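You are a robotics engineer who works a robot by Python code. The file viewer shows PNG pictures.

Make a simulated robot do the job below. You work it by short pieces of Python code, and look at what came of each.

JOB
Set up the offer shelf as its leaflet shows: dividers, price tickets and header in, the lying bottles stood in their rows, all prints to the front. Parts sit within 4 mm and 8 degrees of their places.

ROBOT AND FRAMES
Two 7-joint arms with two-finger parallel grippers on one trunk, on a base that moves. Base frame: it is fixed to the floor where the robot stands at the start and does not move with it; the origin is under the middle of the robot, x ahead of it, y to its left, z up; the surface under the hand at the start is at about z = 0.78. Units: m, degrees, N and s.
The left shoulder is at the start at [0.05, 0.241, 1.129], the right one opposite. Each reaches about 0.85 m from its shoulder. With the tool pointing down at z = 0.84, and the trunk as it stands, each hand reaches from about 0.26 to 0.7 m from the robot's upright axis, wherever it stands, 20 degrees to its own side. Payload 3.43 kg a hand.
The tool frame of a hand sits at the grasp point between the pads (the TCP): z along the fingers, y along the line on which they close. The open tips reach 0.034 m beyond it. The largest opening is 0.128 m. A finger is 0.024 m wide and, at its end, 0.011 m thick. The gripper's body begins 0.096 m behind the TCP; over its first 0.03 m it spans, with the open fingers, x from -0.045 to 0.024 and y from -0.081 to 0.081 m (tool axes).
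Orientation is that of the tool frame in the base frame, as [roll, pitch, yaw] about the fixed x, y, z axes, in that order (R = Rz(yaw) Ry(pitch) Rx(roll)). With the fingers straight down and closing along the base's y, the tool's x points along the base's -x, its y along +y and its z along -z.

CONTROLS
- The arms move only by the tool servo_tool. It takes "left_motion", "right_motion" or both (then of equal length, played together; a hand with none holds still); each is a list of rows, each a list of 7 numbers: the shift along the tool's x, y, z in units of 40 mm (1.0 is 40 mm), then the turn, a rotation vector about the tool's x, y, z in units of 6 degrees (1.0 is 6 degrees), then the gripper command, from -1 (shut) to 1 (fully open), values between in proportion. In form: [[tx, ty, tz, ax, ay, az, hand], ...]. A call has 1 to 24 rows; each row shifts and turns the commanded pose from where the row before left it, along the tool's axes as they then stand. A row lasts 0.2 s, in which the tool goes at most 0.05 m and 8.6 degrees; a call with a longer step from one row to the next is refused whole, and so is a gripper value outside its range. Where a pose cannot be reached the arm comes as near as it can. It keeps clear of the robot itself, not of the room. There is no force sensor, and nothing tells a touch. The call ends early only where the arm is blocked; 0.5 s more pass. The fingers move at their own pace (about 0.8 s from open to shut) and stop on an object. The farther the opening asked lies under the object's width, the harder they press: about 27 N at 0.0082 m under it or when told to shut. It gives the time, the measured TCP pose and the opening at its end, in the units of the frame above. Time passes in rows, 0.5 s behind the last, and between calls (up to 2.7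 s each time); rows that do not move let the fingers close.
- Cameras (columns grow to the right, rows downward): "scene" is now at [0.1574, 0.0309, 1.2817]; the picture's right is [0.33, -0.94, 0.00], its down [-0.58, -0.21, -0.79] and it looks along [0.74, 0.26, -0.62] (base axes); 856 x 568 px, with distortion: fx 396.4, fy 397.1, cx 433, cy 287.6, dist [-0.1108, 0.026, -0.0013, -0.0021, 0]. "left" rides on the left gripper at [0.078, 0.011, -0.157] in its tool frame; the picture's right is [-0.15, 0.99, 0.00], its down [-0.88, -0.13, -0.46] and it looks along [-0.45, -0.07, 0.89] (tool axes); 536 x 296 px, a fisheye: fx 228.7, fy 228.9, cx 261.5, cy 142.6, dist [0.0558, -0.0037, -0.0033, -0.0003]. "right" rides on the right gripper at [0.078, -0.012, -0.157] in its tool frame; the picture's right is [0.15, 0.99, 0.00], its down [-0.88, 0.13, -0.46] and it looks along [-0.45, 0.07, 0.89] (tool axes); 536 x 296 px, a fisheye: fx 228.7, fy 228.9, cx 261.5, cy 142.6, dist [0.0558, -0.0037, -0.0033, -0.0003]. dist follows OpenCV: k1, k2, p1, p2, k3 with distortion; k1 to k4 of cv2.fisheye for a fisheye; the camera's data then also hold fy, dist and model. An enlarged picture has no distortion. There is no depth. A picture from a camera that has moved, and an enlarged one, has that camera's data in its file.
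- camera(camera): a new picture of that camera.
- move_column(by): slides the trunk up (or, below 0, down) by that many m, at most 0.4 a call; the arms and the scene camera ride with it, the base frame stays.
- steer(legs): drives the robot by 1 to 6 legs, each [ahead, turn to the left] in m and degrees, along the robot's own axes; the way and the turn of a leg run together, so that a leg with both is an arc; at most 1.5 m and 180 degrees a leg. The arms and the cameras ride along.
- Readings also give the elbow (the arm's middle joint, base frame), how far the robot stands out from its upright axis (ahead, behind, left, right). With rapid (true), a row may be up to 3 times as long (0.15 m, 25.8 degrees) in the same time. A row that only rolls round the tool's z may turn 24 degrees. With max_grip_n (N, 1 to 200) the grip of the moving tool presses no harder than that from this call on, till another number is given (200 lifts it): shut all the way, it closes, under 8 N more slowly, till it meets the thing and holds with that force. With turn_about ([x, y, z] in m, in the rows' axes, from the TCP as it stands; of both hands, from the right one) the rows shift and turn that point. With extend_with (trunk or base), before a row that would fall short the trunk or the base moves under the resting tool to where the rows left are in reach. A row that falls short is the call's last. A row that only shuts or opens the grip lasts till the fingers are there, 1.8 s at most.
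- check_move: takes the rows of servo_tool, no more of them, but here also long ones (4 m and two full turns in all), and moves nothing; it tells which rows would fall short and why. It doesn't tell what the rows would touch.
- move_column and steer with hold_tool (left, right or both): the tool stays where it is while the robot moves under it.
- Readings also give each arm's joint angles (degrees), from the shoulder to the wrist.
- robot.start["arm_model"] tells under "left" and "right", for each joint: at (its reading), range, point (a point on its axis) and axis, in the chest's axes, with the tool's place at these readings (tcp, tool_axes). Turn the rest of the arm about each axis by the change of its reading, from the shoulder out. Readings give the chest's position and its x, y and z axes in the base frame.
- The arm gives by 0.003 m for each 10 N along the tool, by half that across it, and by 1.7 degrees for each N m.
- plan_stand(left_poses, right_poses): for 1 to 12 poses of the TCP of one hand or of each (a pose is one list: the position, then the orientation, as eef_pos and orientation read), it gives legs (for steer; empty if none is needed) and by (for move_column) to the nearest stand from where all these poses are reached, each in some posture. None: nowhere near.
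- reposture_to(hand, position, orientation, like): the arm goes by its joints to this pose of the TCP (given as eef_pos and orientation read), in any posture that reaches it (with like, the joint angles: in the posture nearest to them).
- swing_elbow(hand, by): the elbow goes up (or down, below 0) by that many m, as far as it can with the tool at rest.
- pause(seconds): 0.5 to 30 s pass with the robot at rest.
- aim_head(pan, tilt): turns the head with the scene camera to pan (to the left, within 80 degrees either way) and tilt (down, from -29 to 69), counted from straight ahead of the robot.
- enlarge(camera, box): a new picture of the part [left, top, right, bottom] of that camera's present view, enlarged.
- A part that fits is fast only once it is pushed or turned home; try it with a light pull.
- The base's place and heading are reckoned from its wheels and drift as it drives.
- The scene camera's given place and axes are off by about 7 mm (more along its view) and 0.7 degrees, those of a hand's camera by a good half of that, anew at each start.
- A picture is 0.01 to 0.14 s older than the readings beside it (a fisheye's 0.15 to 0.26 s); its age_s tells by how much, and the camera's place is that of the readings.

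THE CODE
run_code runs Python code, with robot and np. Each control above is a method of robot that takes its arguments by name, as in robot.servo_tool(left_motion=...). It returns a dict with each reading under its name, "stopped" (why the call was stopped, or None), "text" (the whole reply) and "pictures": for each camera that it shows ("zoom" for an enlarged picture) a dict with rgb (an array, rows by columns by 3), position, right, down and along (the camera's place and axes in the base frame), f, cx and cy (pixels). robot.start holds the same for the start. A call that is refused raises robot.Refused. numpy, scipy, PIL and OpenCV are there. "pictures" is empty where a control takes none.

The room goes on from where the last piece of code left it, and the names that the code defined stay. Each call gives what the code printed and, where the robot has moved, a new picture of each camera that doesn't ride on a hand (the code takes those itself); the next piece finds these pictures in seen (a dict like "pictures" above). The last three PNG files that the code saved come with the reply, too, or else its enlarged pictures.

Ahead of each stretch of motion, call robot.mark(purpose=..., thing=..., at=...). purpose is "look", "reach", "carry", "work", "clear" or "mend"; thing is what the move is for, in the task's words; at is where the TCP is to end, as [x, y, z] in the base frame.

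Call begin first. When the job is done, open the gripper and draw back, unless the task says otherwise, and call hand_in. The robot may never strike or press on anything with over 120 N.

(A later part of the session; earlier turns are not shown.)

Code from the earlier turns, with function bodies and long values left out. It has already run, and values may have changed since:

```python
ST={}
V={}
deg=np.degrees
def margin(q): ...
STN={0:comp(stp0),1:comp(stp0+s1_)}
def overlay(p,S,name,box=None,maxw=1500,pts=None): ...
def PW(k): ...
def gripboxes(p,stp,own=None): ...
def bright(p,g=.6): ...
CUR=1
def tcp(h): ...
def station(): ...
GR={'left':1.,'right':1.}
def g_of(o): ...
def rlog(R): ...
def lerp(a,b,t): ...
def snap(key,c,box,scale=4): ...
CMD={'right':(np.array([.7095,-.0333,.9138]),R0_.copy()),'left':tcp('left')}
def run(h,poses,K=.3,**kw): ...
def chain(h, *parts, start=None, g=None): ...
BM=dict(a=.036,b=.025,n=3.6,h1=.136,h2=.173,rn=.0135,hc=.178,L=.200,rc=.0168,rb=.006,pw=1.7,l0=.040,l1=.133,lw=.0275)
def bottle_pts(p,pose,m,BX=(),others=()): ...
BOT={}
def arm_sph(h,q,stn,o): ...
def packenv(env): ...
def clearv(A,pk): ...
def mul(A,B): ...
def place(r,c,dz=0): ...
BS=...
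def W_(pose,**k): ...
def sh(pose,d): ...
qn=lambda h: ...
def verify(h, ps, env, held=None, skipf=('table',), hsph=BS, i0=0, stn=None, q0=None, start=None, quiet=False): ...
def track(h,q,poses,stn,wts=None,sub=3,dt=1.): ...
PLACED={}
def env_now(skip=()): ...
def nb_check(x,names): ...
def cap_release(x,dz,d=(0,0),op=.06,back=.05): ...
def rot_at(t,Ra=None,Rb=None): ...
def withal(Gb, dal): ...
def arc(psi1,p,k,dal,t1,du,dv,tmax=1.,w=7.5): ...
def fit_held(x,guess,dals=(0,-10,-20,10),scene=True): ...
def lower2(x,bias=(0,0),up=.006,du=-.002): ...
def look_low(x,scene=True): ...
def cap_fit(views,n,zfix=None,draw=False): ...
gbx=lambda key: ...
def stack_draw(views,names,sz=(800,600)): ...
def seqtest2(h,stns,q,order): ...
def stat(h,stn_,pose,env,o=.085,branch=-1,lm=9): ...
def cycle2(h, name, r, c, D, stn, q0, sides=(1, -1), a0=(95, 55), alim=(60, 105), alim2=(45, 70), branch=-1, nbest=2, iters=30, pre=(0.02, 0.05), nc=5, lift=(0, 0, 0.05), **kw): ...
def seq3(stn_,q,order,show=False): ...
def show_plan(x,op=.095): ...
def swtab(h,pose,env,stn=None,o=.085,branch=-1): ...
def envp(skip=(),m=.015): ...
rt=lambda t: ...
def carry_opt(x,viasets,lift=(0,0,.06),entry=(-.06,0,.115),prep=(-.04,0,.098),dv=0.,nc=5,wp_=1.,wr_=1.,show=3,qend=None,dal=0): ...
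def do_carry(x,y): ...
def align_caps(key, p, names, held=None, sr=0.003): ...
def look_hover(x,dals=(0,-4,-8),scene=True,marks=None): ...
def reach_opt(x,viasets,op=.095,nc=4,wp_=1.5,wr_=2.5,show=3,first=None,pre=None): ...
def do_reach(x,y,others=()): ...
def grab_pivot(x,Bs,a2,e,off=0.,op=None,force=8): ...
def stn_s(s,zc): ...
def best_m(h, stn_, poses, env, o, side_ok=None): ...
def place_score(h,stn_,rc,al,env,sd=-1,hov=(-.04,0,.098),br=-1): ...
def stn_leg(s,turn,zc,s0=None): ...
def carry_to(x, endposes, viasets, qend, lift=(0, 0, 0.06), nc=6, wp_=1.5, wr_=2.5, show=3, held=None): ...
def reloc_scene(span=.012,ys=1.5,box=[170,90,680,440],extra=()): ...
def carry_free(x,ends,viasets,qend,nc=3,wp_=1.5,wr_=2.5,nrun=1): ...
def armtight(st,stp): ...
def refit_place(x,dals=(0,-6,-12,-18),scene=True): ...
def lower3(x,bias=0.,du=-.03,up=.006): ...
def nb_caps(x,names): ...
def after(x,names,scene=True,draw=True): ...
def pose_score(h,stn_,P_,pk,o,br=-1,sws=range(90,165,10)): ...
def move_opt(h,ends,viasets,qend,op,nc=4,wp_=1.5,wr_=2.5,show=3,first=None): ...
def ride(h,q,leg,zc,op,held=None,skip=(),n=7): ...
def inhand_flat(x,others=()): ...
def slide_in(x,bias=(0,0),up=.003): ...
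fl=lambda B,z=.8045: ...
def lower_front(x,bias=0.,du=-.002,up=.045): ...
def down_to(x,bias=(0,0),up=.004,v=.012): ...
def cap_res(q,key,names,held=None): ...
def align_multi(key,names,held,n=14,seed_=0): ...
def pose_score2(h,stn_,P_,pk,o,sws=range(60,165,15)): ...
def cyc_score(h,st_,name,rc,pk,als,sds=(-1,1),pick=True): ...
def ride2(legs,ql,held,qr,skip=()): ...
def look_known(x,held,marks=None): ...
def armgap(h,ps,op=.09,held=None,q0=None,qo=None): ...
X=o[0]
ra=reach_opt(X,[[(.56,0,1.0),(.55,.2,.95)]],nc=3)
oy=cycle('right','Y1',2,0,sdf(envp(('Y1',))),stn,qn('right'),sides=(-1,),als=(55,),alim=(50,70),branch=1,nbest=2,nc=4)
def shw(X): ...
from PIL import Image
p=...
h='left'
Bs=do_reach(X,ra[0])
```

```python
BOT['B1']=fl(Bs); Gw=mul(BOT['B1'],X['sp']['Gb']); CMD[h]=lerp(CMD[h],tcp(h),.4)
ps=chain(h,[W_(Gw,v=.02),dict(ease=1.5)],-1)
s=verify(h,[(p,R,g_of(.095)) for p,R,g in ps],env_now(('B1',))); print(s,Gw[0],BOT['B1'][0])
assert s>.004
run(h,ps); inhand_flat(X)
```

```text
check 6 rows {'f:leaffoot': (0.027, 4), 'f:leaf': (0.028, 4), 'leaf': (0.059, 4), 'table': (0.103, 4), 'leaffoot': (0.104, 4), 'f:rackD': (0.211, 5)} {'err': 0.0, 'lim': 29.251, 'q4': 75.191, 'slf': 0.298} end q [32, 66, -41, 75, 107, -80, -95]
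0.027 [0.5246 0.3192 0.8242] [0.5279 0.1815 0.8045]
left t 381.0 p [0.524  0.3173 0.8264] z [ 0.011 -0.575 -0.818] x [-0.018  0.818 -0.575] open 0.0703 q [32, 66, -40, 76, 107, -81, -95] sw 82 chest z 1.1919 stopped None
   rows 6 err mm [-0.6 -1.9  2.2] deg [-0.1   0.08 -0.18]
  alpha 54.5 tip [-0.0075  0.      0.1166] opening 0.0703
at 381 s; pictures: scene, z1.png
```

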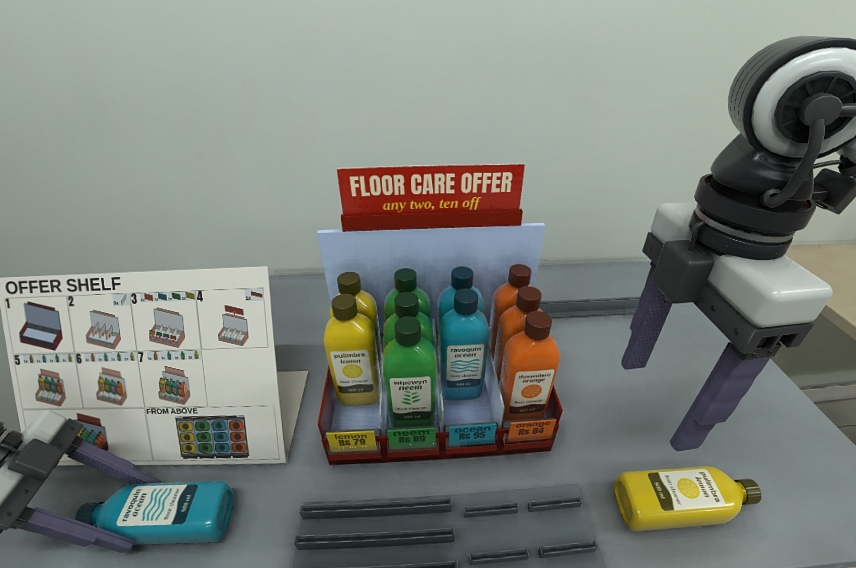

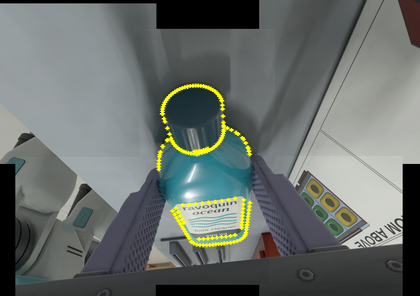

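```python
XB=X; XY=oy[0]
print([ (k,v[0].round(3),v[1][:,2].round(2)) for k,v in XY['sp']['keys'].items()])
rb=reach_opt(XY,[[]],.095,3)
for y in rb: print(armgap('right',sum(y['S'],[]),.095))
for i,(p,R,g) in enumerate(sum(rb[0]['S'],[])): print(i,p.round(3),R[:,2].round(2),R[:,1].round(2),round(g,2))
```

```text
[(5, array([ 0.498, -0.511,  0.888]), array([ 0.03,  0.62, -0.78])), (6, array([ 0.498, -0.499,  0.823]), array([ 0.03,  0.62, -0.78])), (7, array([ 0.498, -0.499,  0.873]), array([ 0.03,  0.62, -0.78])), (12, array([0.549, 0.01 , 1.064]), array([ 0.78, -0.  , -0.63])), (13, array([0.594, 0.01 , 1.051]), array([ 0.78, -0.  , -0.63])), (14, array([0.634, 0.01 , 1.029]), array([ 0.78, -0.  , -0.63])), (15, array([0.634, 0.01 , 0.959]), array([ 0.78, -0.  , -0.63])), (16, array([0.594, 0.01 , 1.019]), array([ 0.78, -0.  , -0.63]))]
 plan 0.84 {'clr': (0.031, 3, 23), 'slf': 0.13, 'lim': 26, 'q4': 81, 'key': 0.03, 'nul': 0} [9] [[0.51, -0.37, 1.03], [0.51, -0.41, 0.98], [0.51, -0.46, 0.93], [0.5, -0.51, 0.89]]
 check 9 rows {'f:Y1': (0.031, 8), 'f:Y1c': (0.048, 8), 'f:O3': (0.097, 2), 'f:O3c': (0.107, 2), 'f:sideR': (0.132, 3), 'Y1c': (0.134, 8)} {'err': 0.0, 'lim': 19.953, 'q4': 84.528, 'slf': 0.16} end q [93, 87, -115, 85, -46, 72, 78]
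 check 5 rows {'table': (0.091, 4), 'f:rackT': (0.163, 4), 'f:front': (0.187, 4), 'f:sideR': (0.19, 4), 'f:tick': (0.2, 4), 'f:O3': (0.208, 4)} {'err': 0.0, 'lim': 28.401, 'q4': 80.636, 'slf': 0.31} end q [84, 81, -119, 81, -40, 62, 69]
0.541
0 [ 0.499 -0.324  1.067] [-0.01  0.02 -1.  ] [-1.   -0.04  0.01] 0.48
1 [ 0.503 -0.345  1.046] [-0.02  0.1  -0.99] [-1.   -0.03  0.02] 0.48
2 [ 0.507 -0.374  1.019] [-0.03  0.2  -0.98] [-1.   -0.02  0.03] 0.48
3 [ 0.509 -0.403  0.992] [-0.03  0.3  -0.95] [-1.   -0.01  0.03] 0.48
4 [ 0.509 -0.432  0.964] [-0.03  0.4  -0.92] [-1.   -0.    0.03] 0.48
5 [ 0.507 -0.461  0.937] [-0.01  0.48 -0.88] [-1.    0.02  0.02] 0.48
6 [ 0.502 -0.487  0.909] [-0.    0.57 -0.82] [-1.    0.03  0.02] 0.48
7 [ 0.499 -0.505  0.893] [ 0.02  0.61 -0.79] [-1.    0.05  0.01] 0.48
8 [ 0.498 -0.511  0.888] [ 0.03  0.62 -0.78] [-1.    0.05  0.  ] 0.48
at 381 s; pictures: none, as the robot has not moved
```

```python
h='right'; X=XY
Bs=do_reach(X,rb[0]); print(Bs)
```

```text
right t 383.3 p [ 0.4968 -0.5101  0.8903] z [ 0.035  0.623 -0.782] x [-0.044 -0.78  -0.624] open 0.0953 q [88, 87, -110, 85, -47, 72, 78] sw 107 chest z 1.1919 stopped None
   rows 9 err mm [-0.9  1.2  2.1] deg [-0.08 -0.28 -0.14]
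 bottle bottom [ 0.5056 -0.3622  0.8043] cap [ 0.4962 -0.5509  0.8056] axis [-0.05  -0.999  0.007] label [0.002 0.006 1.   ] [(207, 0.38)]
  seen minus known mm [ 0.4 -2.2  1.3] yaw [-0.1  -0.17  0.28]
(array([ 0.5056, -0.3622,  0.8043]), array([[ 0.0022, -0.9988, -0.0495],
       [ 0.0065,  0.0496, -0.9988],
       [ 1.    ,  0.0019,  0.0066]]))
at 383 s; pictures: scene, z1.png
```

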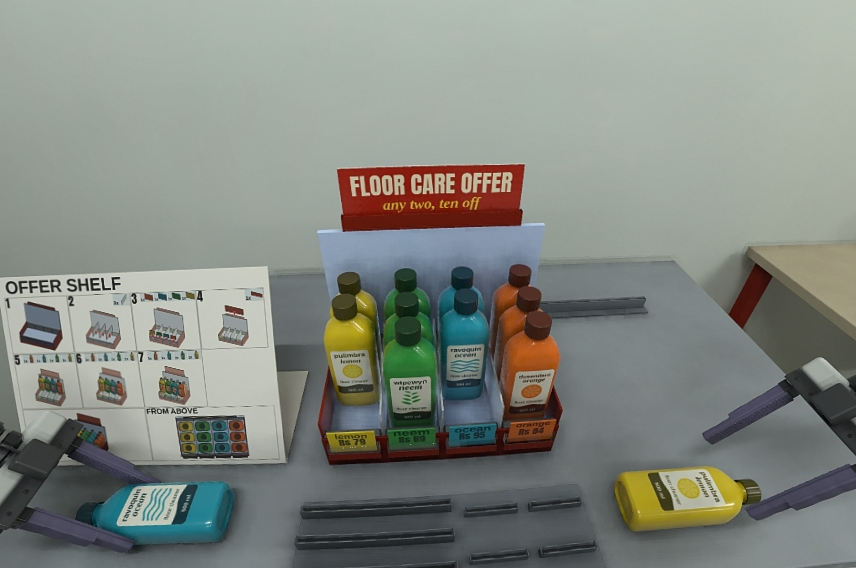

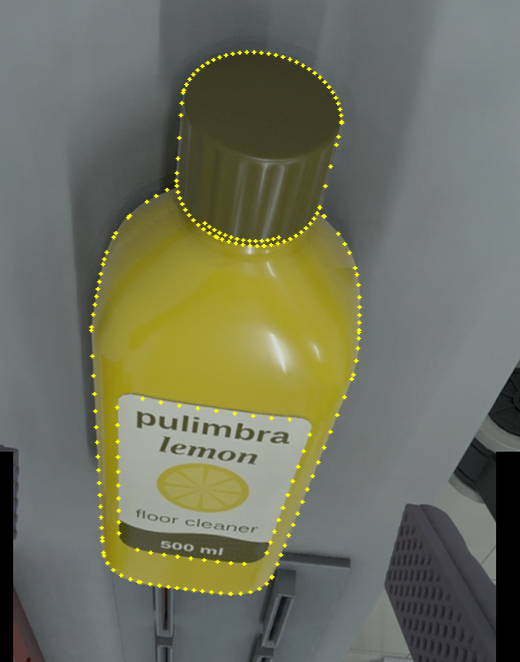

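```python
BOT['Y1']=fl(Bs); Gw=mul(BOT['Y1'],X['sp']['Gb']); CMD[h]=lerp(CMD[h],tcp(h),.4)
ps=chain(h,[W_(Gw,v=.02),dict(ease=1.5)],-1)
s=verify(h,[(p,R,g_of(.095)) for p,R,g in ps],env_now(('Y1',))); print(s,Gw[0],BOT['Y1'][0])
assert s>.004
run(h,ps); inhand_flat(X)
h='left'; X=XB
print(CMD[h][0],tcp(h)[0])
ya=carry_opt(X,[[]],entry=(-.035,0,.135),prep=(-.018,0,.10),wp_=1.5,wr_=2.5,nc=6)
for y in ya: print('gap',armgap(h,sum(y['S'],[]),.072,X['held']))
```

```text
check 6 rows {'table': (0.091, 5), 'f:rackT': (0.165, 4), 'f:front': (0.189, 5), 'f:sideR': (0.192, 5), 'f:tick': (0.201, 4), 'f:O3': (0.209, 4)} {'err': 0.0, 'lim': 32.935, 'q4': 79.929, 'slf': 0.312} end q [80, 81, -114, 80, -40, 63, 69]
0.091 [ 0.4987 -0.5011  0.8232] [ 0.5056 -0.3622  0.8045]
right t 385.9 p [ 0.4995 -0.4998  0.8204] z [ 0.027  0.623 -0.782] x [-0.04  -0.78  -0.624] open 0.0703 q [80, 80, -115, 79, -40, 62, 68] sw 118 chest z 1.195 stopped None
   rows 6 err mm [ 0.8  1.2 -2.8] deg [-0.34  0.25  0.07]
  alpha 50.6 tip [-0.0107  0.0002  0.1176] opening 0.0703
[0.5244 0.3186 0.8248] [0.5239 0.3173 0.8264]
 plan 3.3 {'clr': (0.015, 7, 26), 'slf': 0.034, 'lim': 13, 'q4': 81, 'key': 0.29, 'nul': 7} [21]
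   [[0.52, 0.32, 0.88], [0.55, 0.24, 0.92], [0.56, 0.16, 0.96], [0.56, 0.08, 1.0], [0.56, 0.01, 1.03], [0.56, -0.05, 1.05], [0.57, -0.11, 1.06], [0.59, -0.15, 1.08]] lean [90, 86, 75, 61, 44, 25, 3]
 check 21 rows {'h:O3': (0.011, 20), 'h:G2': (0.011, 19), 'f:O3c': (0.022, 20), 'f:G2c': (0.022, 20), 'h:B2': (0.023, 20), 'h:O3c': (0.027, 20)} {'err': 0.0, 'lim': 18.3, 'q4': 75.806, 'slf': 0.086} end q [98, -2, -97, 101, 44, -94, -76]
gap 0.241
at 386 s; pictures: scene, z1.png
```

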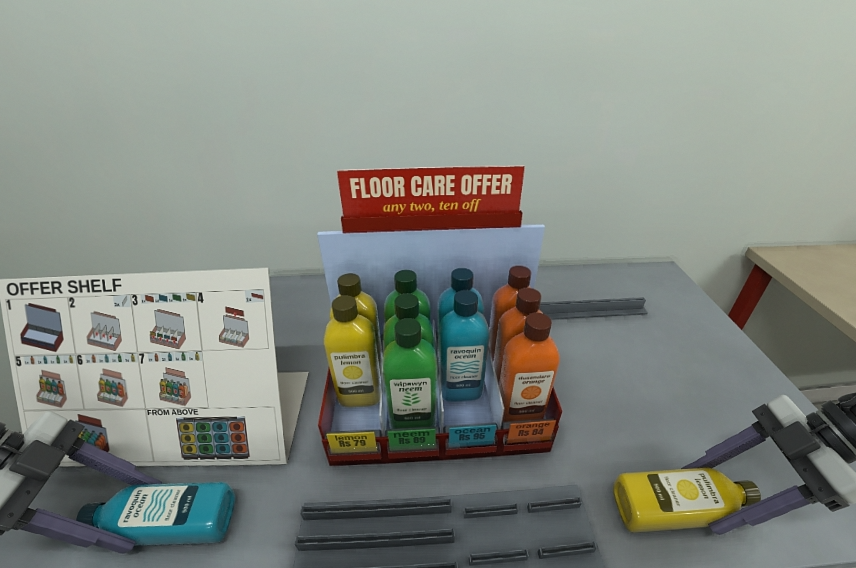

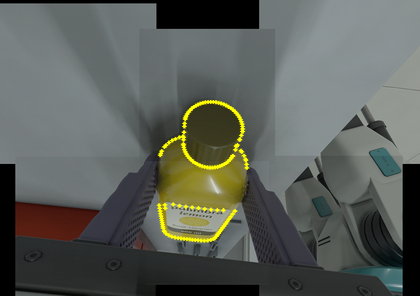

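```python
def rowclear(h,ps,held,name,op=.072):
    E=env_now((name,)); pk=packenv(E); stn=station(); tr=track(h,qn(h),ps,stn,sub=1)
    for i,((q,e),(p,R,g)) in enumerate(zip(tr,ps)):
        A,sc_=arm_sph(h,q,stn,op); t,Rb=mul((p,R),held); dh=clearv(np.c_[t+BS[:,:3]@Rb.T,BS[:,3]],pk); df=clearv(A[:44],pk); da=clearv(A[44:],pk)
        print(i,p.round(3),'bot',t.round(3),'ax',Rb[:,2].round(2),'h',pk[0][int(np.argmin(dh))],round(float(min(dh)),3),'f',pk[0][int(np.argmin(df))],round(float(min(df)),3),'a',pk[0][int(np.argmin(da))],round(float(min(da)),3),'slf',round(sc_,3),q.round().astype(int).tolist())
rowclear(h,sum(ya[0]['S'],[]),X['held'],'B1')
```

```text
0 [0.525 0.319 0.832] bot [0.528 0.182 0.811] ax [-0.03  1.    0.01] h table 0.006 f table 0.021 a leaf 0.063 slf 0.299 [32, 66, -40, 76, 107, -81, -95]
1 [0.526 0.318 0.856] bot [0.529 0.182 0.835] ax [-0.03  1.    0.01] h table 0.03 f table 0.044 a leaf 0.074 slf 0.303 [33, 68, -39, 78, 108, -82, -93]
2 [0.529 0.303 0.891] bot [0.529 0.168 0.867] ax [0.01 1.   0.03] h table 0.063 f leaf 0.067 a leaf 0.09 slf 0.306 [36, 69, -39, 84, 108, -84, -88]
3 [0.541 0.265 0.908] bot [0.531 0.131 0.878] ax [0.08 0.99 0.07] h table 0.073 f leaf 0.066 a leaf 0.094 slf 0.301 [39, 67, -39, 91, 103, -84, -85]
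4 [0.55  0.228 0.926] bot [0.532 0.096 0.89 ] ax [0.16 0.98 0.12] h sideL 0.056 f leaf 0.069 a leaf 0.103 slf 0.292 [43, 64, -40, 97, 98, -84, -81]
5 [0.557 0.189 0.944] bot [0.531 0.061 0.9  ] ax [0.22 0.96 0.19] h tick 0.04 f leaf 0.073 a leaf 0.113 slf 0.271 [47, 60, -41, 102, 93, -85, -78]
6 [0.561 0.151 0.964] bot [0.529 0.028 0.91 ] ax [0.28 0.92 0.26] h tick 0.044 f leaf 0.081 a leaf 0.128 slf 0.25 [51, 56, -43, 108, 88, -87, -74]
7 [0.563 0.112 0.981] bot [ 0.526 -0.004  0.918] ax [0.33 0.88 0.33] h tick 0.053 f Y3 0.083 a Y3c 0.14 slf 0.23 [55, 51, -46, 112, 83, -89, -72]
8 [0.563 0.077 0.999] bot [ 0.523 -0.033  0.926] ax [0.37 0.83 0.41] h div0 0.057 f Y3 0.075 a Y3c 0.137 slf 0.211 [59, 46, -48, 115, 78, -91, -70]
9 [0.563 0.044 1.012] bot [ 0.521 -0.058  0.93 ] ax [0.39 0.78 0.49] h G2 0.054 f G2 0.06 a Y3c 0.146 slf 0.193 [63, 41, -51, 118, 74, -93, -69]
10 [0.561 0.014 1.026] bot [ 0.52  -0.081  0.934] ax [0.4  0.72 0.57] h G2 0.046 f G2c 0.048 a G2c 0.149 slf 0.172 [67, 36, -55, 120, 69, -95, -68]
11 [ 0.56  -0.014  1.035] bot [ 0.521 -0.1    0.935] ax [0.4  0.65 0.64] h G2c 0.042 f G2c 0.037 a G2c 0.153 slf 0.154 [70, 32, -58, 121, 65, -96, -69]
12 [ 0.56  -0.04   1.044] bot [ 0.523 -0.117  0.936] ax [0.39 0.58 0.72] h G2c 0.036 f G2c 0.043 a G2c 0.161 slf 0.138 [73, 27, -62, 121, 61, -97, -70]
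13 [ 0.561 -0.064  1.051] bot [ 0.53  -0.13   0.935] ax [0.36 0.5  0.79] h G2c 0.037 f G2c 0.048 a G2c 0.165 slf 0.124 [77, 23, -66, 121, 57, -97, -71]
14 [ 0.564 -0.085  1.056] bot [ 0.54  -0.141  0.933] ax [0.32 0.42 0.85] h G2c 0.037 f G2c 0.055 a G2c 0.166 slf 0.113 [80, 19, -71, 119, 53, -98, -73]
15 [ 0.568 -0.105  1.062] bot [ 0.551 -0.15   0.932] ax [0.26 0.33 0.91] h G2c 0.036 f G2c 0.048 a G2c 0.167 slf 0.102 [83, 14, -75, 118, 49, -98, -75]
16 [ 0.575 -0.123  1.067] bot [ 0.568 -0.155  0.933] ax [0.19 0.24 0.95] h G2 0.029 f G2c 0.041 a G2c 0.165 slf 0.094 [87, 10, -79, 115, 46, -99, -77]
17 [ 0.583 -0.139  1.072] bot [ 0.587 -0.158  0.936] ax [0.11 0.14 0.98] h G2 0.023 f G2c 0.04 a G2c 0.167 slf 0.088 [90, 5, -84, 111, 44, -100, -79]
18 [ 0.594 -0.154  1.074] bot [ 0.611 -0.16   0.937] ax [0.03 0.04 1.  ] h G2 0.014 f G2c 0.038 a G2c 0.161 slf 0.086 [93, 1, -88, 107, 41, -100, -81]
19 [ 0.61 -0.16  1.06] bot [ 0.63  -0.16   0.924] ax [0.   0.01 1.  ] h G2 0.011 f G2c 0.025 a O3c 0.143 slf 0.098 [93, -1, -92, 103, 39, -98, -81]
20 [ 0.615 -0.161  1.056] bot [ 0.635 -0.16   0.92 ] ax [-0.  0.  1.] h O3 0.011 f O3c 0.022 a O3c 0.135 slf 0.102 [93, -2, -93, 101, 39, -98, -81]
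at 386 s; pictures: none, as the robot has not moved
```

```python
do_carry(X,ya[0]); print(ST['left_opening'], tcp('right')[0], ST['right_opening'])
look_hover(X,(0,-4,-8))
```

```text
left t 390.6 p [ 0.6156 -0.1613  1.0563] z [ 0.811 -0.001 -0.585] x [0.585 0.011 0.811] open 0.0702 q [89, -2, -88, 101, 35, -100, -84] sw 88 chest z 1.1905 stopped None
   rows 21 err mm [ 0.8 -0.5  0.4] deg [-0.82  0.27 -0.01]
0.0702 [ 0.4996 -0.4998  0.8204] 0.0703
   ha shift mm [ 1.2  0.4 -1.8] deg [ 0.03 -0.02 -0.03] n 120 med 0.14
   caps: shift mm [0.1 0.1 0. ] deg [-0.01  0.01 -0.02] [('G1', 43, np.float64(0.1)), ('Y2', 42, np.float64(0.08)), ('O1', 42, np.float64(0.03)), ('Y3', 43, np.float64(0.17)), ('G3', 43, np.float64(0.23)), ('O2', 43, np.float64(0.1))] edges 0.16
   sa shift mm [ 0.1 -0.   0.5] deg [-0.01  0.03  0.01] n 47 med 0.11
[(168, 0.56), (37, 1.63)] alpha 53.9 tip [-0.0073  0.0001  0.1166] bottom minus place mm [-15.1  -1.4  98.5] turn [-0.57 -0.36 -0.29]
at 391 s; pictures: scene, z1.png
```

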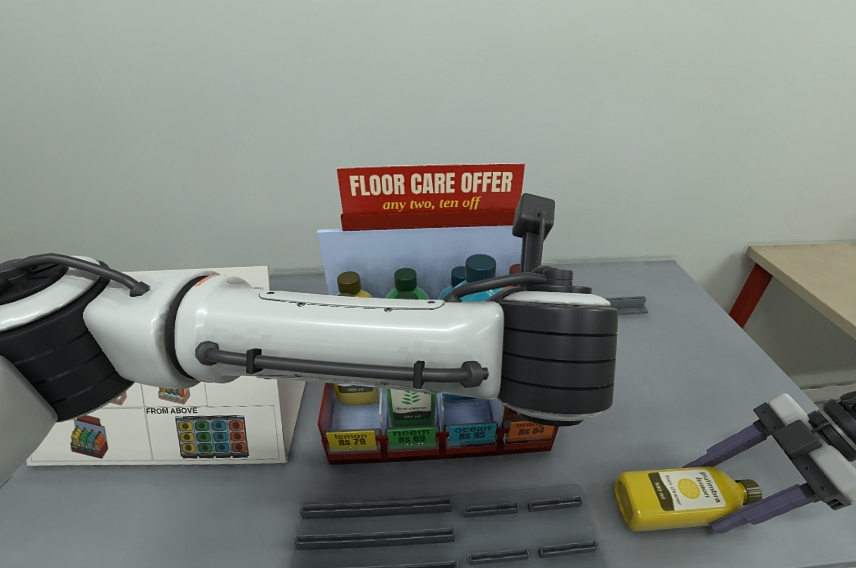

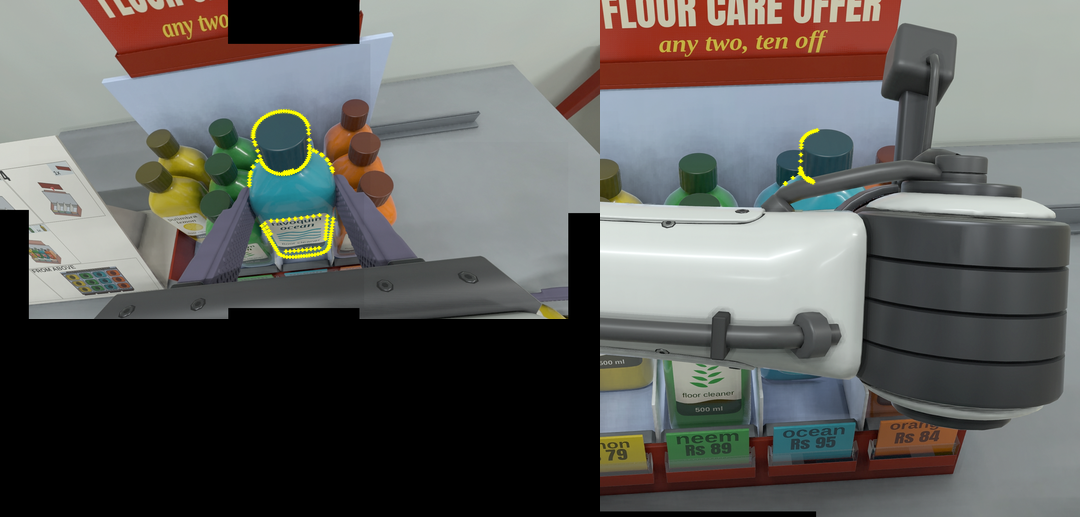

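```python
H0=X['held']
lower_front(X,.0002)
look_hover(X,(0,))
nb_caps(X,['G2','O3','B2'])
```

```text
check 6 rows {'f:O3': (0.004, 5), 'h:div1': (0.004, 4), 'f:G2': (0.005, 5), 'h:div2': (0.005, 5), 'h:B2': (0.007, 4), 'h:O3': (0.01, 0)} {'err': 0.0, 'lim': 15.689, 'q4': 97.626, 'slf': 0.105} end q [89, -2, -98, 98, 35, -92, -79]
left t 392.2 p [ 0.6294 -0.1603  1.0011] z [ 0.81   0.021 -0.586] x [ 0.586 -0.005  0.81 ] open 0.0702 q [84, -2, -94, 98, 30, -95, -83] sw 89 chest z 1.1905 stopped None
   rows 6 err mm [-1.4  0.4 -0.1] deg [ 0.87 -0.24  0.28]
   ha shift mm [1.6 1.7 1.4] deg [-0.11 -0.17 -0.11] n 103 med 0.22
   caps: shift mm [0.1 0.  0. ] deg [-0.01 -0.   -0.  ] [('G1', 42, np.float64(0.09)), ('B3', 42, np.float64(0.05)), ('Y2', 44, np.float64(0.12)), ('O1', 42, np.float64(0.12)), ('Y3', 42, np.float64(0.2)), ('G3', 43, np.float64(0.27)), ('O2', 43, np.float64(0.08))] edges 0.28
   sa shift mm [-0.2  0.1  0.2] deg [0.02 0.01 0.  ] n 42 med 0.02
[(150, 0.54), (40, 1.73)] alpha 51.3 tip [-0.0045 -0.0005  0.1162] bottom minus place mm [ 7.3  2.  46.9] turn [ 0.04 -2.98  3.78]
   neighbour G2 (array([ 1.2, -0.7, -0.7]), [44])
   neighbour O3 (array([ 0.3,  1.1, -0.7]), [44])
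   neighbour B2 hidden
at 392 s; pictures: scene, z1.png
```

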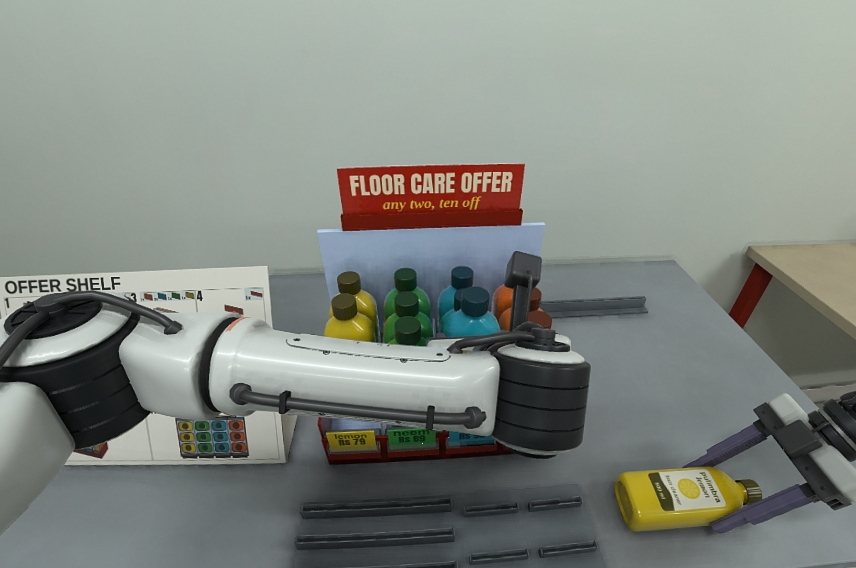

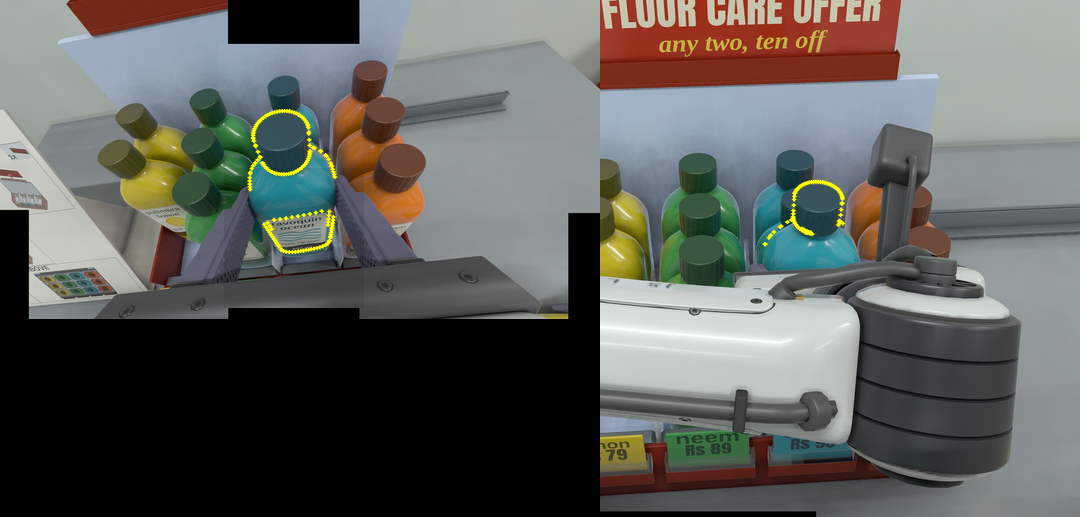

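```python
Hfree=X['held']; X['held']=H0
snap('hb',h,[190,60,340,220],6); p=PW('hb'); gb=gripboxes(V['hb'],STN[CUR])
ims=[]
for Hh in (H0,Hfree):
    B=mul(p['tool'],Hh); ims.append(overlay(bright(p,.75),{},None,None,640,pts=bottle_pts(p,B,BM,gb)[1]))
Image.fromarray(np.hstack(ims)).save('z2.png')
```

```text
at 392 s; pictures: z2.png
```

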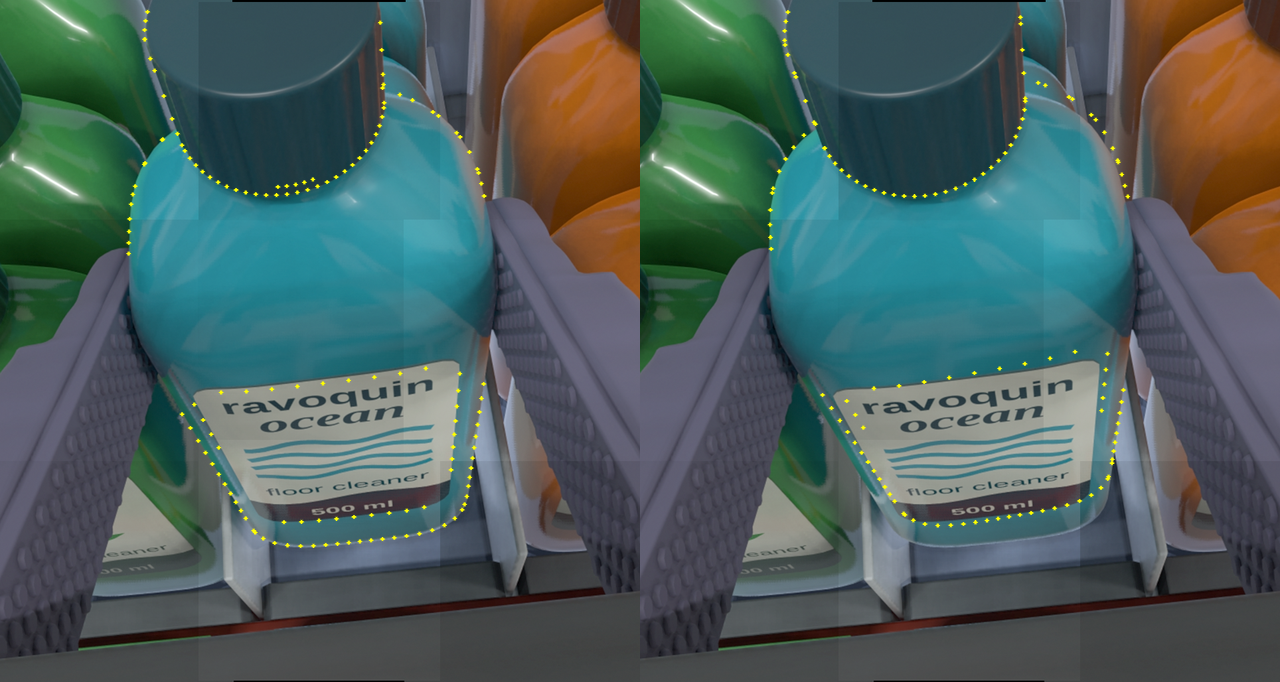

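```python
X['held']=H0
look_known(X,H0)
print('tool seen',X['tool'][0],X['tool'][1][:,2],'read',tcp(h)[0],'cmd',CMD[h][0])
```

```text
ha shift mm [1.6 1.7 1.4] deg [-0.11 -0.17 -0.11] n 103 med 0.24
   caps: shift mm [0.1 0.  0. ] deg [-0.01  0.    0.  ] [('G1', 42, np.float64(0.08)), ('B3', 42, np.float64(0.06)), ('Y2', 45, np.float64(0.12)), ('O1', 42, np.float64(0.11)), ('Y3', 42, np.float64(0.19)), ('G3', 42, np.float64(0.25)), ('O2', 43, np.float64(0.07))] edges 0.29
   sa shift mm [-0.2  0.1  0.2] deg [0.02 0.01 0.  ] n 42 med 0.02
[(149, 0.55), (39, 1.7)] alpha 51.3 tip [-0.0045 -0.0005  0.1161] bottom minus place mm [ 7.4  2.  47. ] turn [ 0.03 -3.    3.86]
  known grip, seen tool [-0.7  4.1 46.5] [ 0.75 -0.41  0.18] | read tool [-2.8  2.8 45. ]
tool seen [ 0.6312 -0.1586  1.0025] [ 0.8116  0.0188 -0.5838] read [ 0.6294 -0.1603  1.0011] cmd [ 0.6308 -0.1607  1.0012]
at 392 s; pictures: z1.png
```

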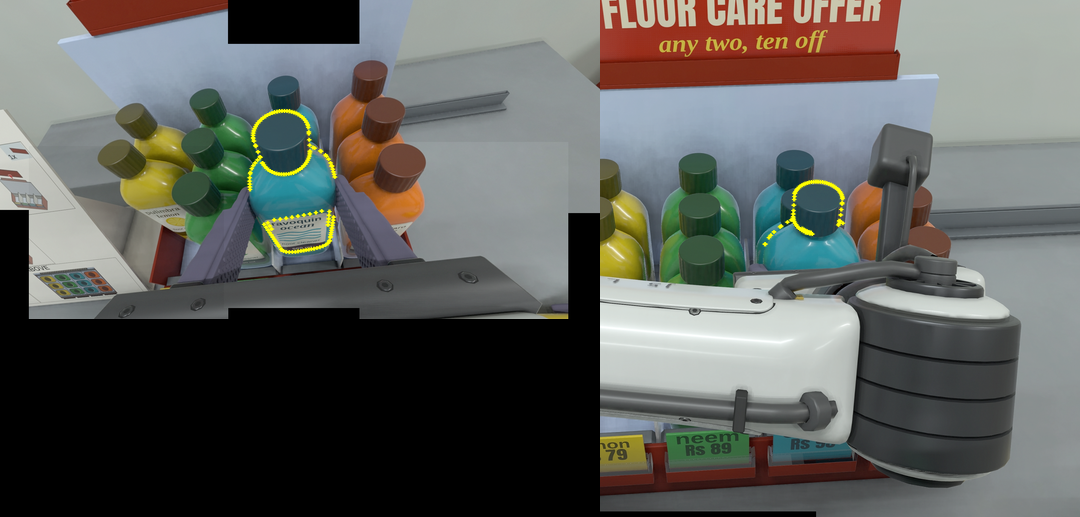

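```python
def rot_(v): 
    from scipy.spatial.transform import Rotation as Ro
    return Ro.from_rotvec(np.radians(v)).as_matrix()
p=CMD[h]; dR=rot_([-.55,.2,0]); d=np.array([.0007,-.0019,-.0425])
ps=chain(h,[W_((p[0]+[d[0],d[1],d[2]*.25],dR@p[1]),v=.009,b=.003),W_((p[0]+d,dR@p[1]),v=.012),dict(ease=1.5)])
off=X['tool'][0]-p[0]
verify(h,[(p_+off,R,g_of(.072)) for p_,R,g in ps],env_now(('B1',)),H0,start=(p[0]+off,p[1]))
run(h,ps,K=0)
look_known(X,H0); nb_caps(X,['G2','O3'])
print('tool seen',X['tool'][0],X['tool'][1][:,2],'read',tcp(h)[0],'cmd',CMD[h][0])
snap('hb',h,[170,40,360,220],6); p=PW('hb'); gb=gripboxes(V['hb'],STN[CUR])
overlay(bright(p,.75),{},'z2.png',None,800,pts=bottle_pts(p,mul(p['tool'],H0),BM,gb)[1]);
```

```text
check 6 rows {'f:O3': (-0.003, 5), 'f:G2': (-0.003, 4), 'h:div1': (0.002, 0), 'h:front': (0.003, 4), 'h:div2': (0.004, 5), 'h:B2': (0.006, 1)} {'err': 0.0, 'lim': 20.193, 'q4': 95.936, 'slf': 0.119} end q [82, -2, -99, 96, 28, -91, -79]
left t 393.7 p [ 0.6322 -0.1614  0.9584] z [ 0.809  0.014 -0.588] x [0.588 0.001 0.809] open 0.0702 q [80, -2, -98, 95, 26, -92, -80] sw 88 chest z 1.1905 stopped None
   rows 6 err mm [ 0.7  1.2 -0.3] deg [ 0.89 -0.34  0.16]
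   ha shift mm [-0.   1.5  2.4] deg [-0.17 -0.04 -0.02] n 84 med 0.29
   caps: shift mm [ 0.1 -0.1 -0.1] deg [0.04 0.07 0.02] [('G1', 44, np.float64(0.12)), ('B3', 6, np.float64(0.11)), ('Y2', 44, np.float64(0.12)), ('O1', 36, np.float64(0.06)), ('Y3', 44, np.float64(0.13)), ('B2', 43, np.float64(0.11)), ('G3', 44, np.float64(0.29)), ('O2', 43, np.float64(0.15))] edges 0.29
   sa shift mm [-0.1  0.1  0.1] deg [ 0.02 -0.   -0.01] n 44 med 0.04
[(168, 0.43), (52, 1.35)] alpha 53.8 tip [-0.0076 -0.0001  0.1162] bottom minus place mm [-0.5  1.4  5. ] turn [ 0.22 -0.13 -0.45]
  known grip, seen tool [-0.2  1.5  4.5] [ 0.21 -0.11  0.16] | read tool [-0.3  0.3  2.3]
   neighbour G2 (array([ 1.2, -0.7, -0.7]), [44])
   neighbour O3 (array([ 0.4,  1.2, -0.7]), [44])
tool seen [ 0.6323 -0.16    0.9607] [ 0.8086  0.013  -0.5882] read [ 0.6322 -0.1614  0.9584] cmd [ 0.6315 -0.1626  0.9587]
at 394 s; pictures: scene, z1.png, z2.png
```

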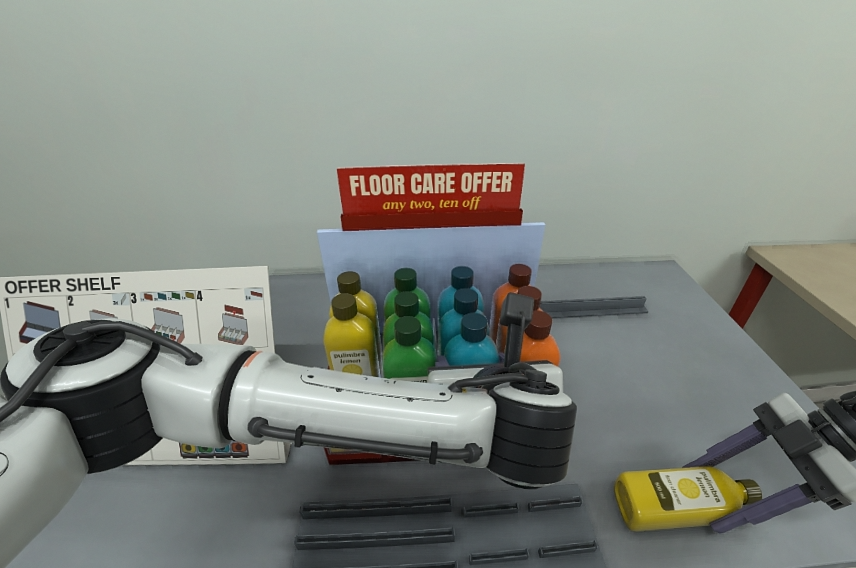

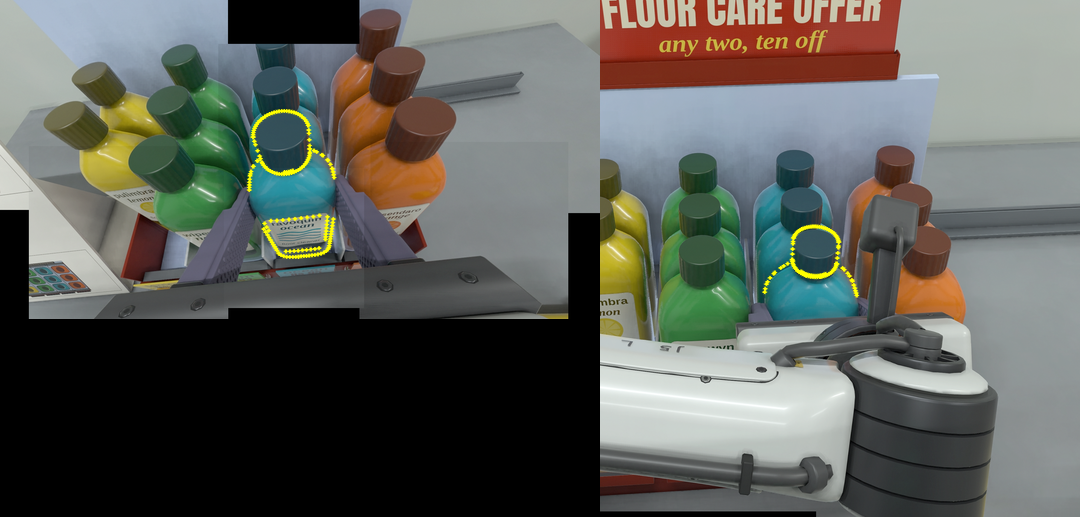

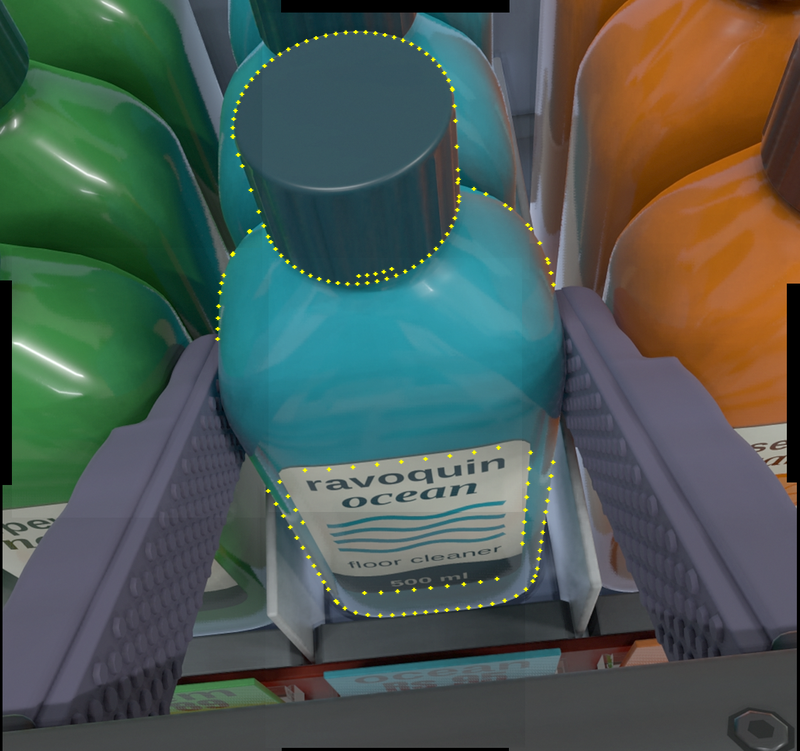

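```python
P0=CMD[h]; d=place(2,2)[0]+[0,.0004,0]-X['B'][0]; P=sh(P0,(d[0],d[1],d[2]-.0006)); zt=P[1][:,2]; d1=-zt*.8+np.array([0,0,.45]); d1=d1/np.linalg.norm(d1)*.03
BOT['B1']=place(2,2); E=env_now()
def retreat(endp,yaw,pitch,mid=(.565,-.10,1.045)):
    Re=rot_([0,0,yaw])@rot_([0,pitch,0])@P[1]; Rm=lerp(P,(P[0],Re),.15)[1]
    wp=[W_(sh(P,d1+[0,-.0012,0]),v=.009,b=.008),W_(sh(P,(-.045,0,.058)),v=.026,b=.02),W_((np.array(mid),Rm),v=.04,b=.04),W_((np.array(endp),Re),v=.042),dict(ease=1.5)]
    return chain(h,g_of(.0745),wp,start=P,g=-1)
for endp,yaw,pitch in [((.53,.27,1.08),0,0),((.53,.27,1.08),-15,10),((.52,.28,1.06),15,20),((.50,.30,1.06),0,30),((.50,.30,1.08),25,10)]:
    ps=retreat(endp,yaw,pitch); print(endp,yaw,pitch); verify(h,ps,E,i0=6,start=P)
```

```text
(0.53, 0.27, 1.08) 0 0
 check 18 rows {'f:B1': (0.017, 6), 'f:G2': (0.019, 6), 'f:O3': (0.02, 6), 'f:B1c': (0.021, 6), 'f:G2c': (0.022, 6), 'f:O3c': (0.026, 6)} {'err': 0.033, 'lim': 1.01, 'q4': 94.964, 'slf': 0.047} end q [111, 98, -101, 143, 56, -60, -128]
(0.53, 0.27, 1.08) -15 10
 check 18 rows {'f:B1': (0.018, 6), 'f:G2': (0.019, 6), 'f:O3': (0.02, 6), 'f:B1c': (0.021, 6), 'f:G2c': (0.022, 6), 'f:O3c': (0.026, 6)} {'err': 0.009, 'lim': 1.029, 'q4': 94.964, 'slf': 0.06} end q [106, 98, -91, 134, 83, -61, -156]
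(0.52, 0.28, 1.06) 15 20
 check 19 rows {'f:B1': (0.013, 6), 'f:O3': (0.014, 6), 'f:G2': (0.014, 6), 'f:B1c': (0.021, 6), 'f:O3c': (0.022, 6), 'f:G2c': (0.022, 6)} {'err': 0.0, 'lim': 3.018, 'q4': 94.964, 'slf': 0.064} end q [111, 84, -96, 136, 72, -85, -114]
(0.5, 0.3, 1.06) 0 30
 check 19 rows {'f:B1': (0.016, 6), 'f:O3': (0.018, 6), 'f:G2': (0.018, 6), 'f:B1c': (0.021, 6), 'f:G2c': (0.022, 6), 'f:O3c': (0.025, 6)} {'err': 0.0, 'lim': 4.669, 'q4': 94.964, 'slf': 0.069} end q [105, 89, -86, 128, 87, -86, -142]
(0.5, 0.3, 1.08) 25 10
 check 19 rows {'f:B1': (0.016, 6), 'f:O3': (0.018, 6), 'f:G2': (0.018, 6), 'f:B1c': (0.02, 6), 'f:G2c': (0.022, 6), 'f:O3c': (0.025, 6)} {'err': 0.024, 'lim': 1.322, 'q4': 94.964, 'slf': 0.05} end q [122, 87, -106, 143, 61, -89, -103]
at 394 s; pictures: none, as the robot has not moved
```

```python
stn=station(); res=[]
def retreat2(endp,rv,mid=(.565,-.10,1.04)):
    Re=rot_(rv)@P[1]; Rm=lerp(P,(P[0],Re),.15)[1]
    wp=[W_(sh(P,d1+[0,-.0012,0]),v=.009,b=.008),W_(sh(P,(-.045,0,.058)),v=.026,b=.02),W_((np.array(mid),Rm),v=.04,b=.04),W_((np.array(endp),Re),v=.042),dict(ease=1.5)]
    return chain(h,g_of(.0745),wp,start=P,g=-1)
q0=qn(h)
for endp in [(.53,.25,1.04),(.54,.25,1.08)]:
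  for rx in (-45,-30,-15,0):
    for ry in (15,30,45):
      for rz in (-20,0,20):
        ps=retreat2(endp,[rx,ry,rz]); tr=track(h,q0,ps,stn,sub=2); Q=np.array([q for q,e in tr]); e=max(e for q,e in tr)
        res.append((np.abs(np.diff(Q,axis=0)).sum(),min(margin(q) for q in Q),Q[:,3].max(),e,endp,(rx,ry,rz),len(ps),Q[-1].round().astype(int).tolist()))
res=[r for r in res if r[1]>12 and r[3]<.002]; res.sort(key=lambda r:r[0]+2*np.linalg.norm(r[5]))
for r in res[:8]: print(round(r[0]),round(r[1]),round(r[2]),r[4:])
```

```text
356 13 130 ((0.53, 0.25, 1.04), (0, 45, -20), 18, [88, 72, -72, 110, 98, -94, -159])
360 13 128 ((0.54, 0.25, 1.08), (0, 45, -20), 18, [92, 68, -70, 105, 101, -100, -159])
376 12 130 ((0.54, 0.25, 1.08), (-30, 45, 0), 18, [80, 75, -59, 104, 110, -90, -137])
383 12 132 ((0.53, 0.25, 1.04), (-30, 45, 0), 18, [76, 79, -63, 108, 109, -83, -139])
393 12 129 ((0.54, 0.25, 1.08), (-15, 45, -20), 18, [85, 72, -64, 100, 109, -95, -160])
420 13 131 ((0.54, 0.25, 1.08), (-45, 45, 0), 18, [72, 80, -57, 101, 121, -81, -139])
at 394 s; pictures: none, as the robot has not moved
```

```python
res=[]
for endp in [(.56,.27,1.08),(.55,.30,1.10),(.57,.30,1.08)]:
  for rz in (30,45,60):
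    for ry in (0,10,20,30):
        rv=deg(rlog(rot_([0,0,rz])@rot_([0,ry,0])))
        ps=retreat2(endp,rv,mid=(.57,-.10,1.055)); tr=track(h,q0,ps,stn,sub=2); Q=np.array([q for q,e in tr]); e=max(e for q,e in tr)
        res.append((np.abs(np.diff(Q,axis=0)).sum(),min(margin(q) for q in Q),Q[:,3].max(),e,endp,(ry,rz),len(ps),Q[-1].round().astype(int).tolist(),rv))
res=[r for r in res if r[1]>8 and r[3]<.002]; res.sort(key=lambda r:r[0])
for r in res[:8]:
    print(round(r[0]),round(r[1]),round(r[2]),r[4:8]); verify(h,retreat2(r[4],r[8],mid=(.57,-.10,1.055)),E,i0=6,start=P)
```

```text
at 394 s; pictures: none, as the robot has not moved
```

```python
rv=deg(rlog(rot_([0,0,45])@rot_([0,15,0]))); ps=retreat2((.56,.28,1.09),rv,mid=(.57,-.10,1.055)); tr=track(h,q0,ps,stn,sub=2)
for (q,e),(p_,R,g) in zip(tr,ps): print(p_.round(3),q.round().astype(int).tolist(),round(margin(q)),round(e,4))
print([j['range'] for j in robot.start['arm_model']['left']['joints']] if isinstance(robot.start['arm_model']['left'],dict) and 'joints' in robot.start['arm_model']['left'] else robot.start['arm_model']['left'])
```

```text
[ 0.632 -0.164  0.954] [80, -2, -98, 95, 26, -91, -80] 21 0.0
[ 0.63  -0.164  0.956] [80, -2, -98, 95, 26, -92, -80] 21 0.0
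[ 0.626 -0.164  0.962] [81, -2, -98, 96, 27, -93, -80] 21 0.0
[ 0.621 -0.164  0.969] [81, -2, -97, 98, 28, -94, -80] 21 0.0
[ 0.614 -0.165  0.979] [82, -3, -96, 99, 28, -96, -79] 19 0.0
[ 0.599 -0.164  0.997] [84, -3, -95, 102, 30, -99, -79] 16 0.0
[ 0.584 -0.152  1.019] [86, -2, -92, 107, 34, -104, -78] 11 0.0
[ 0.576 -0.121  1.04 ] [88, 2, -89, 112, 38, -108, -76] 7 0.0
[ 0.57  -0.085  1.054] [89, 7, -87, 116, 42, -111, -74] 4 0.0
[ 0.569 -0.046  1.06 ] [91, 12, -86, 120, 45, -113, -72] 2 0.0
[ 0.568 -0.007  1.064] [92, 18, -85, 124, 49, -114, -70] 1 0.0
[0.567 0.033 1.067] [93, 24, -85, 127, 52, -113, -69] 2 0.0
[0.565 0.072 1.071] [95, 31, -85, 129, 56, -113, -68] 2 0.0
[0.564 0.112 1.075] [97, 38, -85, 130, 58, -111, -69] 4 0.0
[0.563 0.151 1.078] [99, 44, -86, 130, 61, -110, -71] 5 0.0
[0.562 0.191 1.082] [101, 51, -87, 130, 63, -109, -73] 6 0.0
[0.561 0.231 1.085] [102, 56, -88, 128, 64, -107, -76] 8 0.0
[0.56  0.267 1.089] [104, 61, -89, 126, 65, -107, -80] 8 0.0
[0.56 0.28 1.09] [105, 63, -90, 125, 65, -106, -81] 9 0.0
{'at': [135.1, 45.54, -92.87, 94.83, 126.18, -115.17, 56.92], 'range': [[-66.0, 170.0], [-23.0, 147.0], [-147.0, 147.0], [2.0, 144.0], [-164.0, 164.0], [-115.0, 115.0], [-172.0, 172.0]], 'point': [[0.05, 0.1768, 0.0], [0.05, 0.2412, 0.0], [0.096, 0.3075, 0.0461], [0.2141, 0.4484, 0.1632], [0.2723, 0.3888, 0.2148], [0.3734, 0.2343, 0.3017], [0.3734, 0.2343, 0.2467]], 'axis': [[0.0, -1.0, 0.0], [-0.7083, 0.0, 0.7059], [-0.4944, -0.7137, -0.4961], [0.6822, 0.0351, -0.7304], [-0.4951, 0.7572, -0.4261], [-0.837, -0.5472, 0.0002], [-0.0003, 0.0009, 1.0]], 'slides': [False, False, False, False, False, False, False], 'tcp': [0.3734, 0.2341, 0.0657], 'tool_axes': [[-1.0, -0.0017, -0.0003], [-0.0017, 1.0, -0.0009], [0.0003, -0.0009, -1.0]]}
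at 394 s; pictures: none, as the robot has not moved
```

```python
def retreat3(endp,ry,rz,f,mid=(.568,-.10,1.03)):
    Re=rot_([0,0,rz])@rot_([0,ry,0])@P[1]; Rm=rot_([0,0,rz*.1])@rot_([0,ry*f,0])@P[1]
    wp=[W_(sh(P,d1+[0,-.0012,0]),v=.009,b=.008),W_(sh(P,(-.045,0,.056)),v=.026,b=.02),W_((np.array(mid),Rm),v=.04,b=.04),W_((np.array(endp),Re),v=.042),dict(ease=1.5)]
    return chain(h,g_of(.0745),wp,start=P,g=-1)
res=[]
for endp in [(.55,.27,1.04),(.55,.28,1.08)]:
  for rz in (0,20,40,60):
    for ry in (25,35,45):
      for f in (.3,.5):
        ps=retreat3(endp,ry,rz,f); tr=track(h,q0,ps,stn,sub=2); Q=np.array([q for q,e in tr]); e=max(e for q,e in tr)
        res.append((np.abs(np.diff(Q,axis=0)).sum(),min(margin(q) for q in Q),Q[:,3].max(),e,endp,ry,rz,f,len(ps),Q[-1].round().astype(int).tolist()))
res=[r for r in res if r[1]>10 and r[3]<.002]; res.sort(key=lambda r:r[0])
for r in res[:6]:
    print(round(r[0]),round(r[1]),round(r[2]),r[4:]); verify(h,retreat3(*r[4:8]),E,i0=6,start=P)
```

```text
253 10 132 ((0.55, 0.27, 1.04), 25, 20, 0.5, 18, [91, 74, -79, 127, 70, -90, -109])
 check 18 rows {'f:B1': (0.015, 6), 'f:G2': (0.017, 6), 'f:O3': (0.018, 6), 'f:B1c': (0.02, 6), 'f:G2c': (0.022, 6), 'f:O3c': (0.026, 6)} {'err': 0.0, 'lim': 12.117, 'q4': 94.964, 'slf': 0.08} end q [102, 74, -91, 127, 72, -87, -108]
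257 11 125 ((0.55, 0.27, 1.04), 35, 20, 0.5, 18, [90, 70, -76, 119, 80, -95, -115])
 check 18 rows {'f:B1': (0.017, 6), 'f:G2': (0.019, 6), 'f:O3': (0.02, 6), 'f:B1c': (0.021, 6), 'f:G2c': (0.022, 6), 'f:O3c': (0.028, 6)} {'err': 0.0, 'lim': 13.706, 'q4': 94.964, 'slf': 0.084} end q [100, 71, -88, 119, 82, -92, -114]
259 12 119 ((0.55, 0.27, 1.04), 45, 20, 0.5, 19, [90, 66, -75, 109, 87, -100, -119])
 check 19 rows {'f:B1': (0.015, 6), 'f:O3': (0.016, 6), 'f:G2': (0.016, 6), 'f:B1c': (0.021, 6), 'f:G2c': (0.022, 6), 'f:O3c': (0.024, 6)} {'err': 0.0, 'lim': 14.083, 'q4': 94.964, 'slf': 0.085} end q [101, 67, -89, 109, 91, -96, -119]
263 10 128 ((0.55, 0.27, 1.04), 35, 20, 0.3, 18, [91, 70, -77, 119, 80, -95, -115])
 check 18 rows {'f:B1': (0.015, 6), 'f:G2': (0.017, 6), 'f:O3': (0.018, 6), 'f:B1c': (0.02, 6), 'f:G2c': (0.022, 6), 'f:O3c': (0.026, 6)} {'err': 0.0, 'lim': 12.943, 'q4': 94.964, 'slf': 0.079} end q [101, 71, -88, 119, 82, -91, -114]
268 11 125 ((0.55, 0.28, 1.08), 35, 20, 0.5, 19, [95, 70, -74, 115, 84, -100, -118])
 check 19 rows {'f:B1': (0.013, 6), 'f:O3': (0.015, 6), 'f:G2': (0.015, 6), 'f:B1c': (0.021, 6), 'f:G2c': (0.022, 6), 'f:O3c': (0.024, 6)} {'err': 0.0, 'lim': 13.754, 'q4': 94.964, 'slf': 0.083} end q [107, 70, -88, 115, 86, -95, -117]
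271 11 123 ((0.55, 0.27, 1.04), 45, 20, 0.3, 18, [91, 66, -75, 109, 88, -100, -119])
 check 18 rows {'f:B1': (0.015, 6), 'f:G2': (0.017, 6), 'f:O3': (0.018, 6), 'f:B1c': (0.02, 6), 'f:G2c': (0.022, 6), 'f:O3c': (0.027, 6)} {'err': 0.0, 'lim': 13.328, 'q4': 94.964, 'slf': 0.081} end q [101, 67, -88, 109, 91, -96, -119]
at 394 s; pictures: none, as the robot has not moved
```

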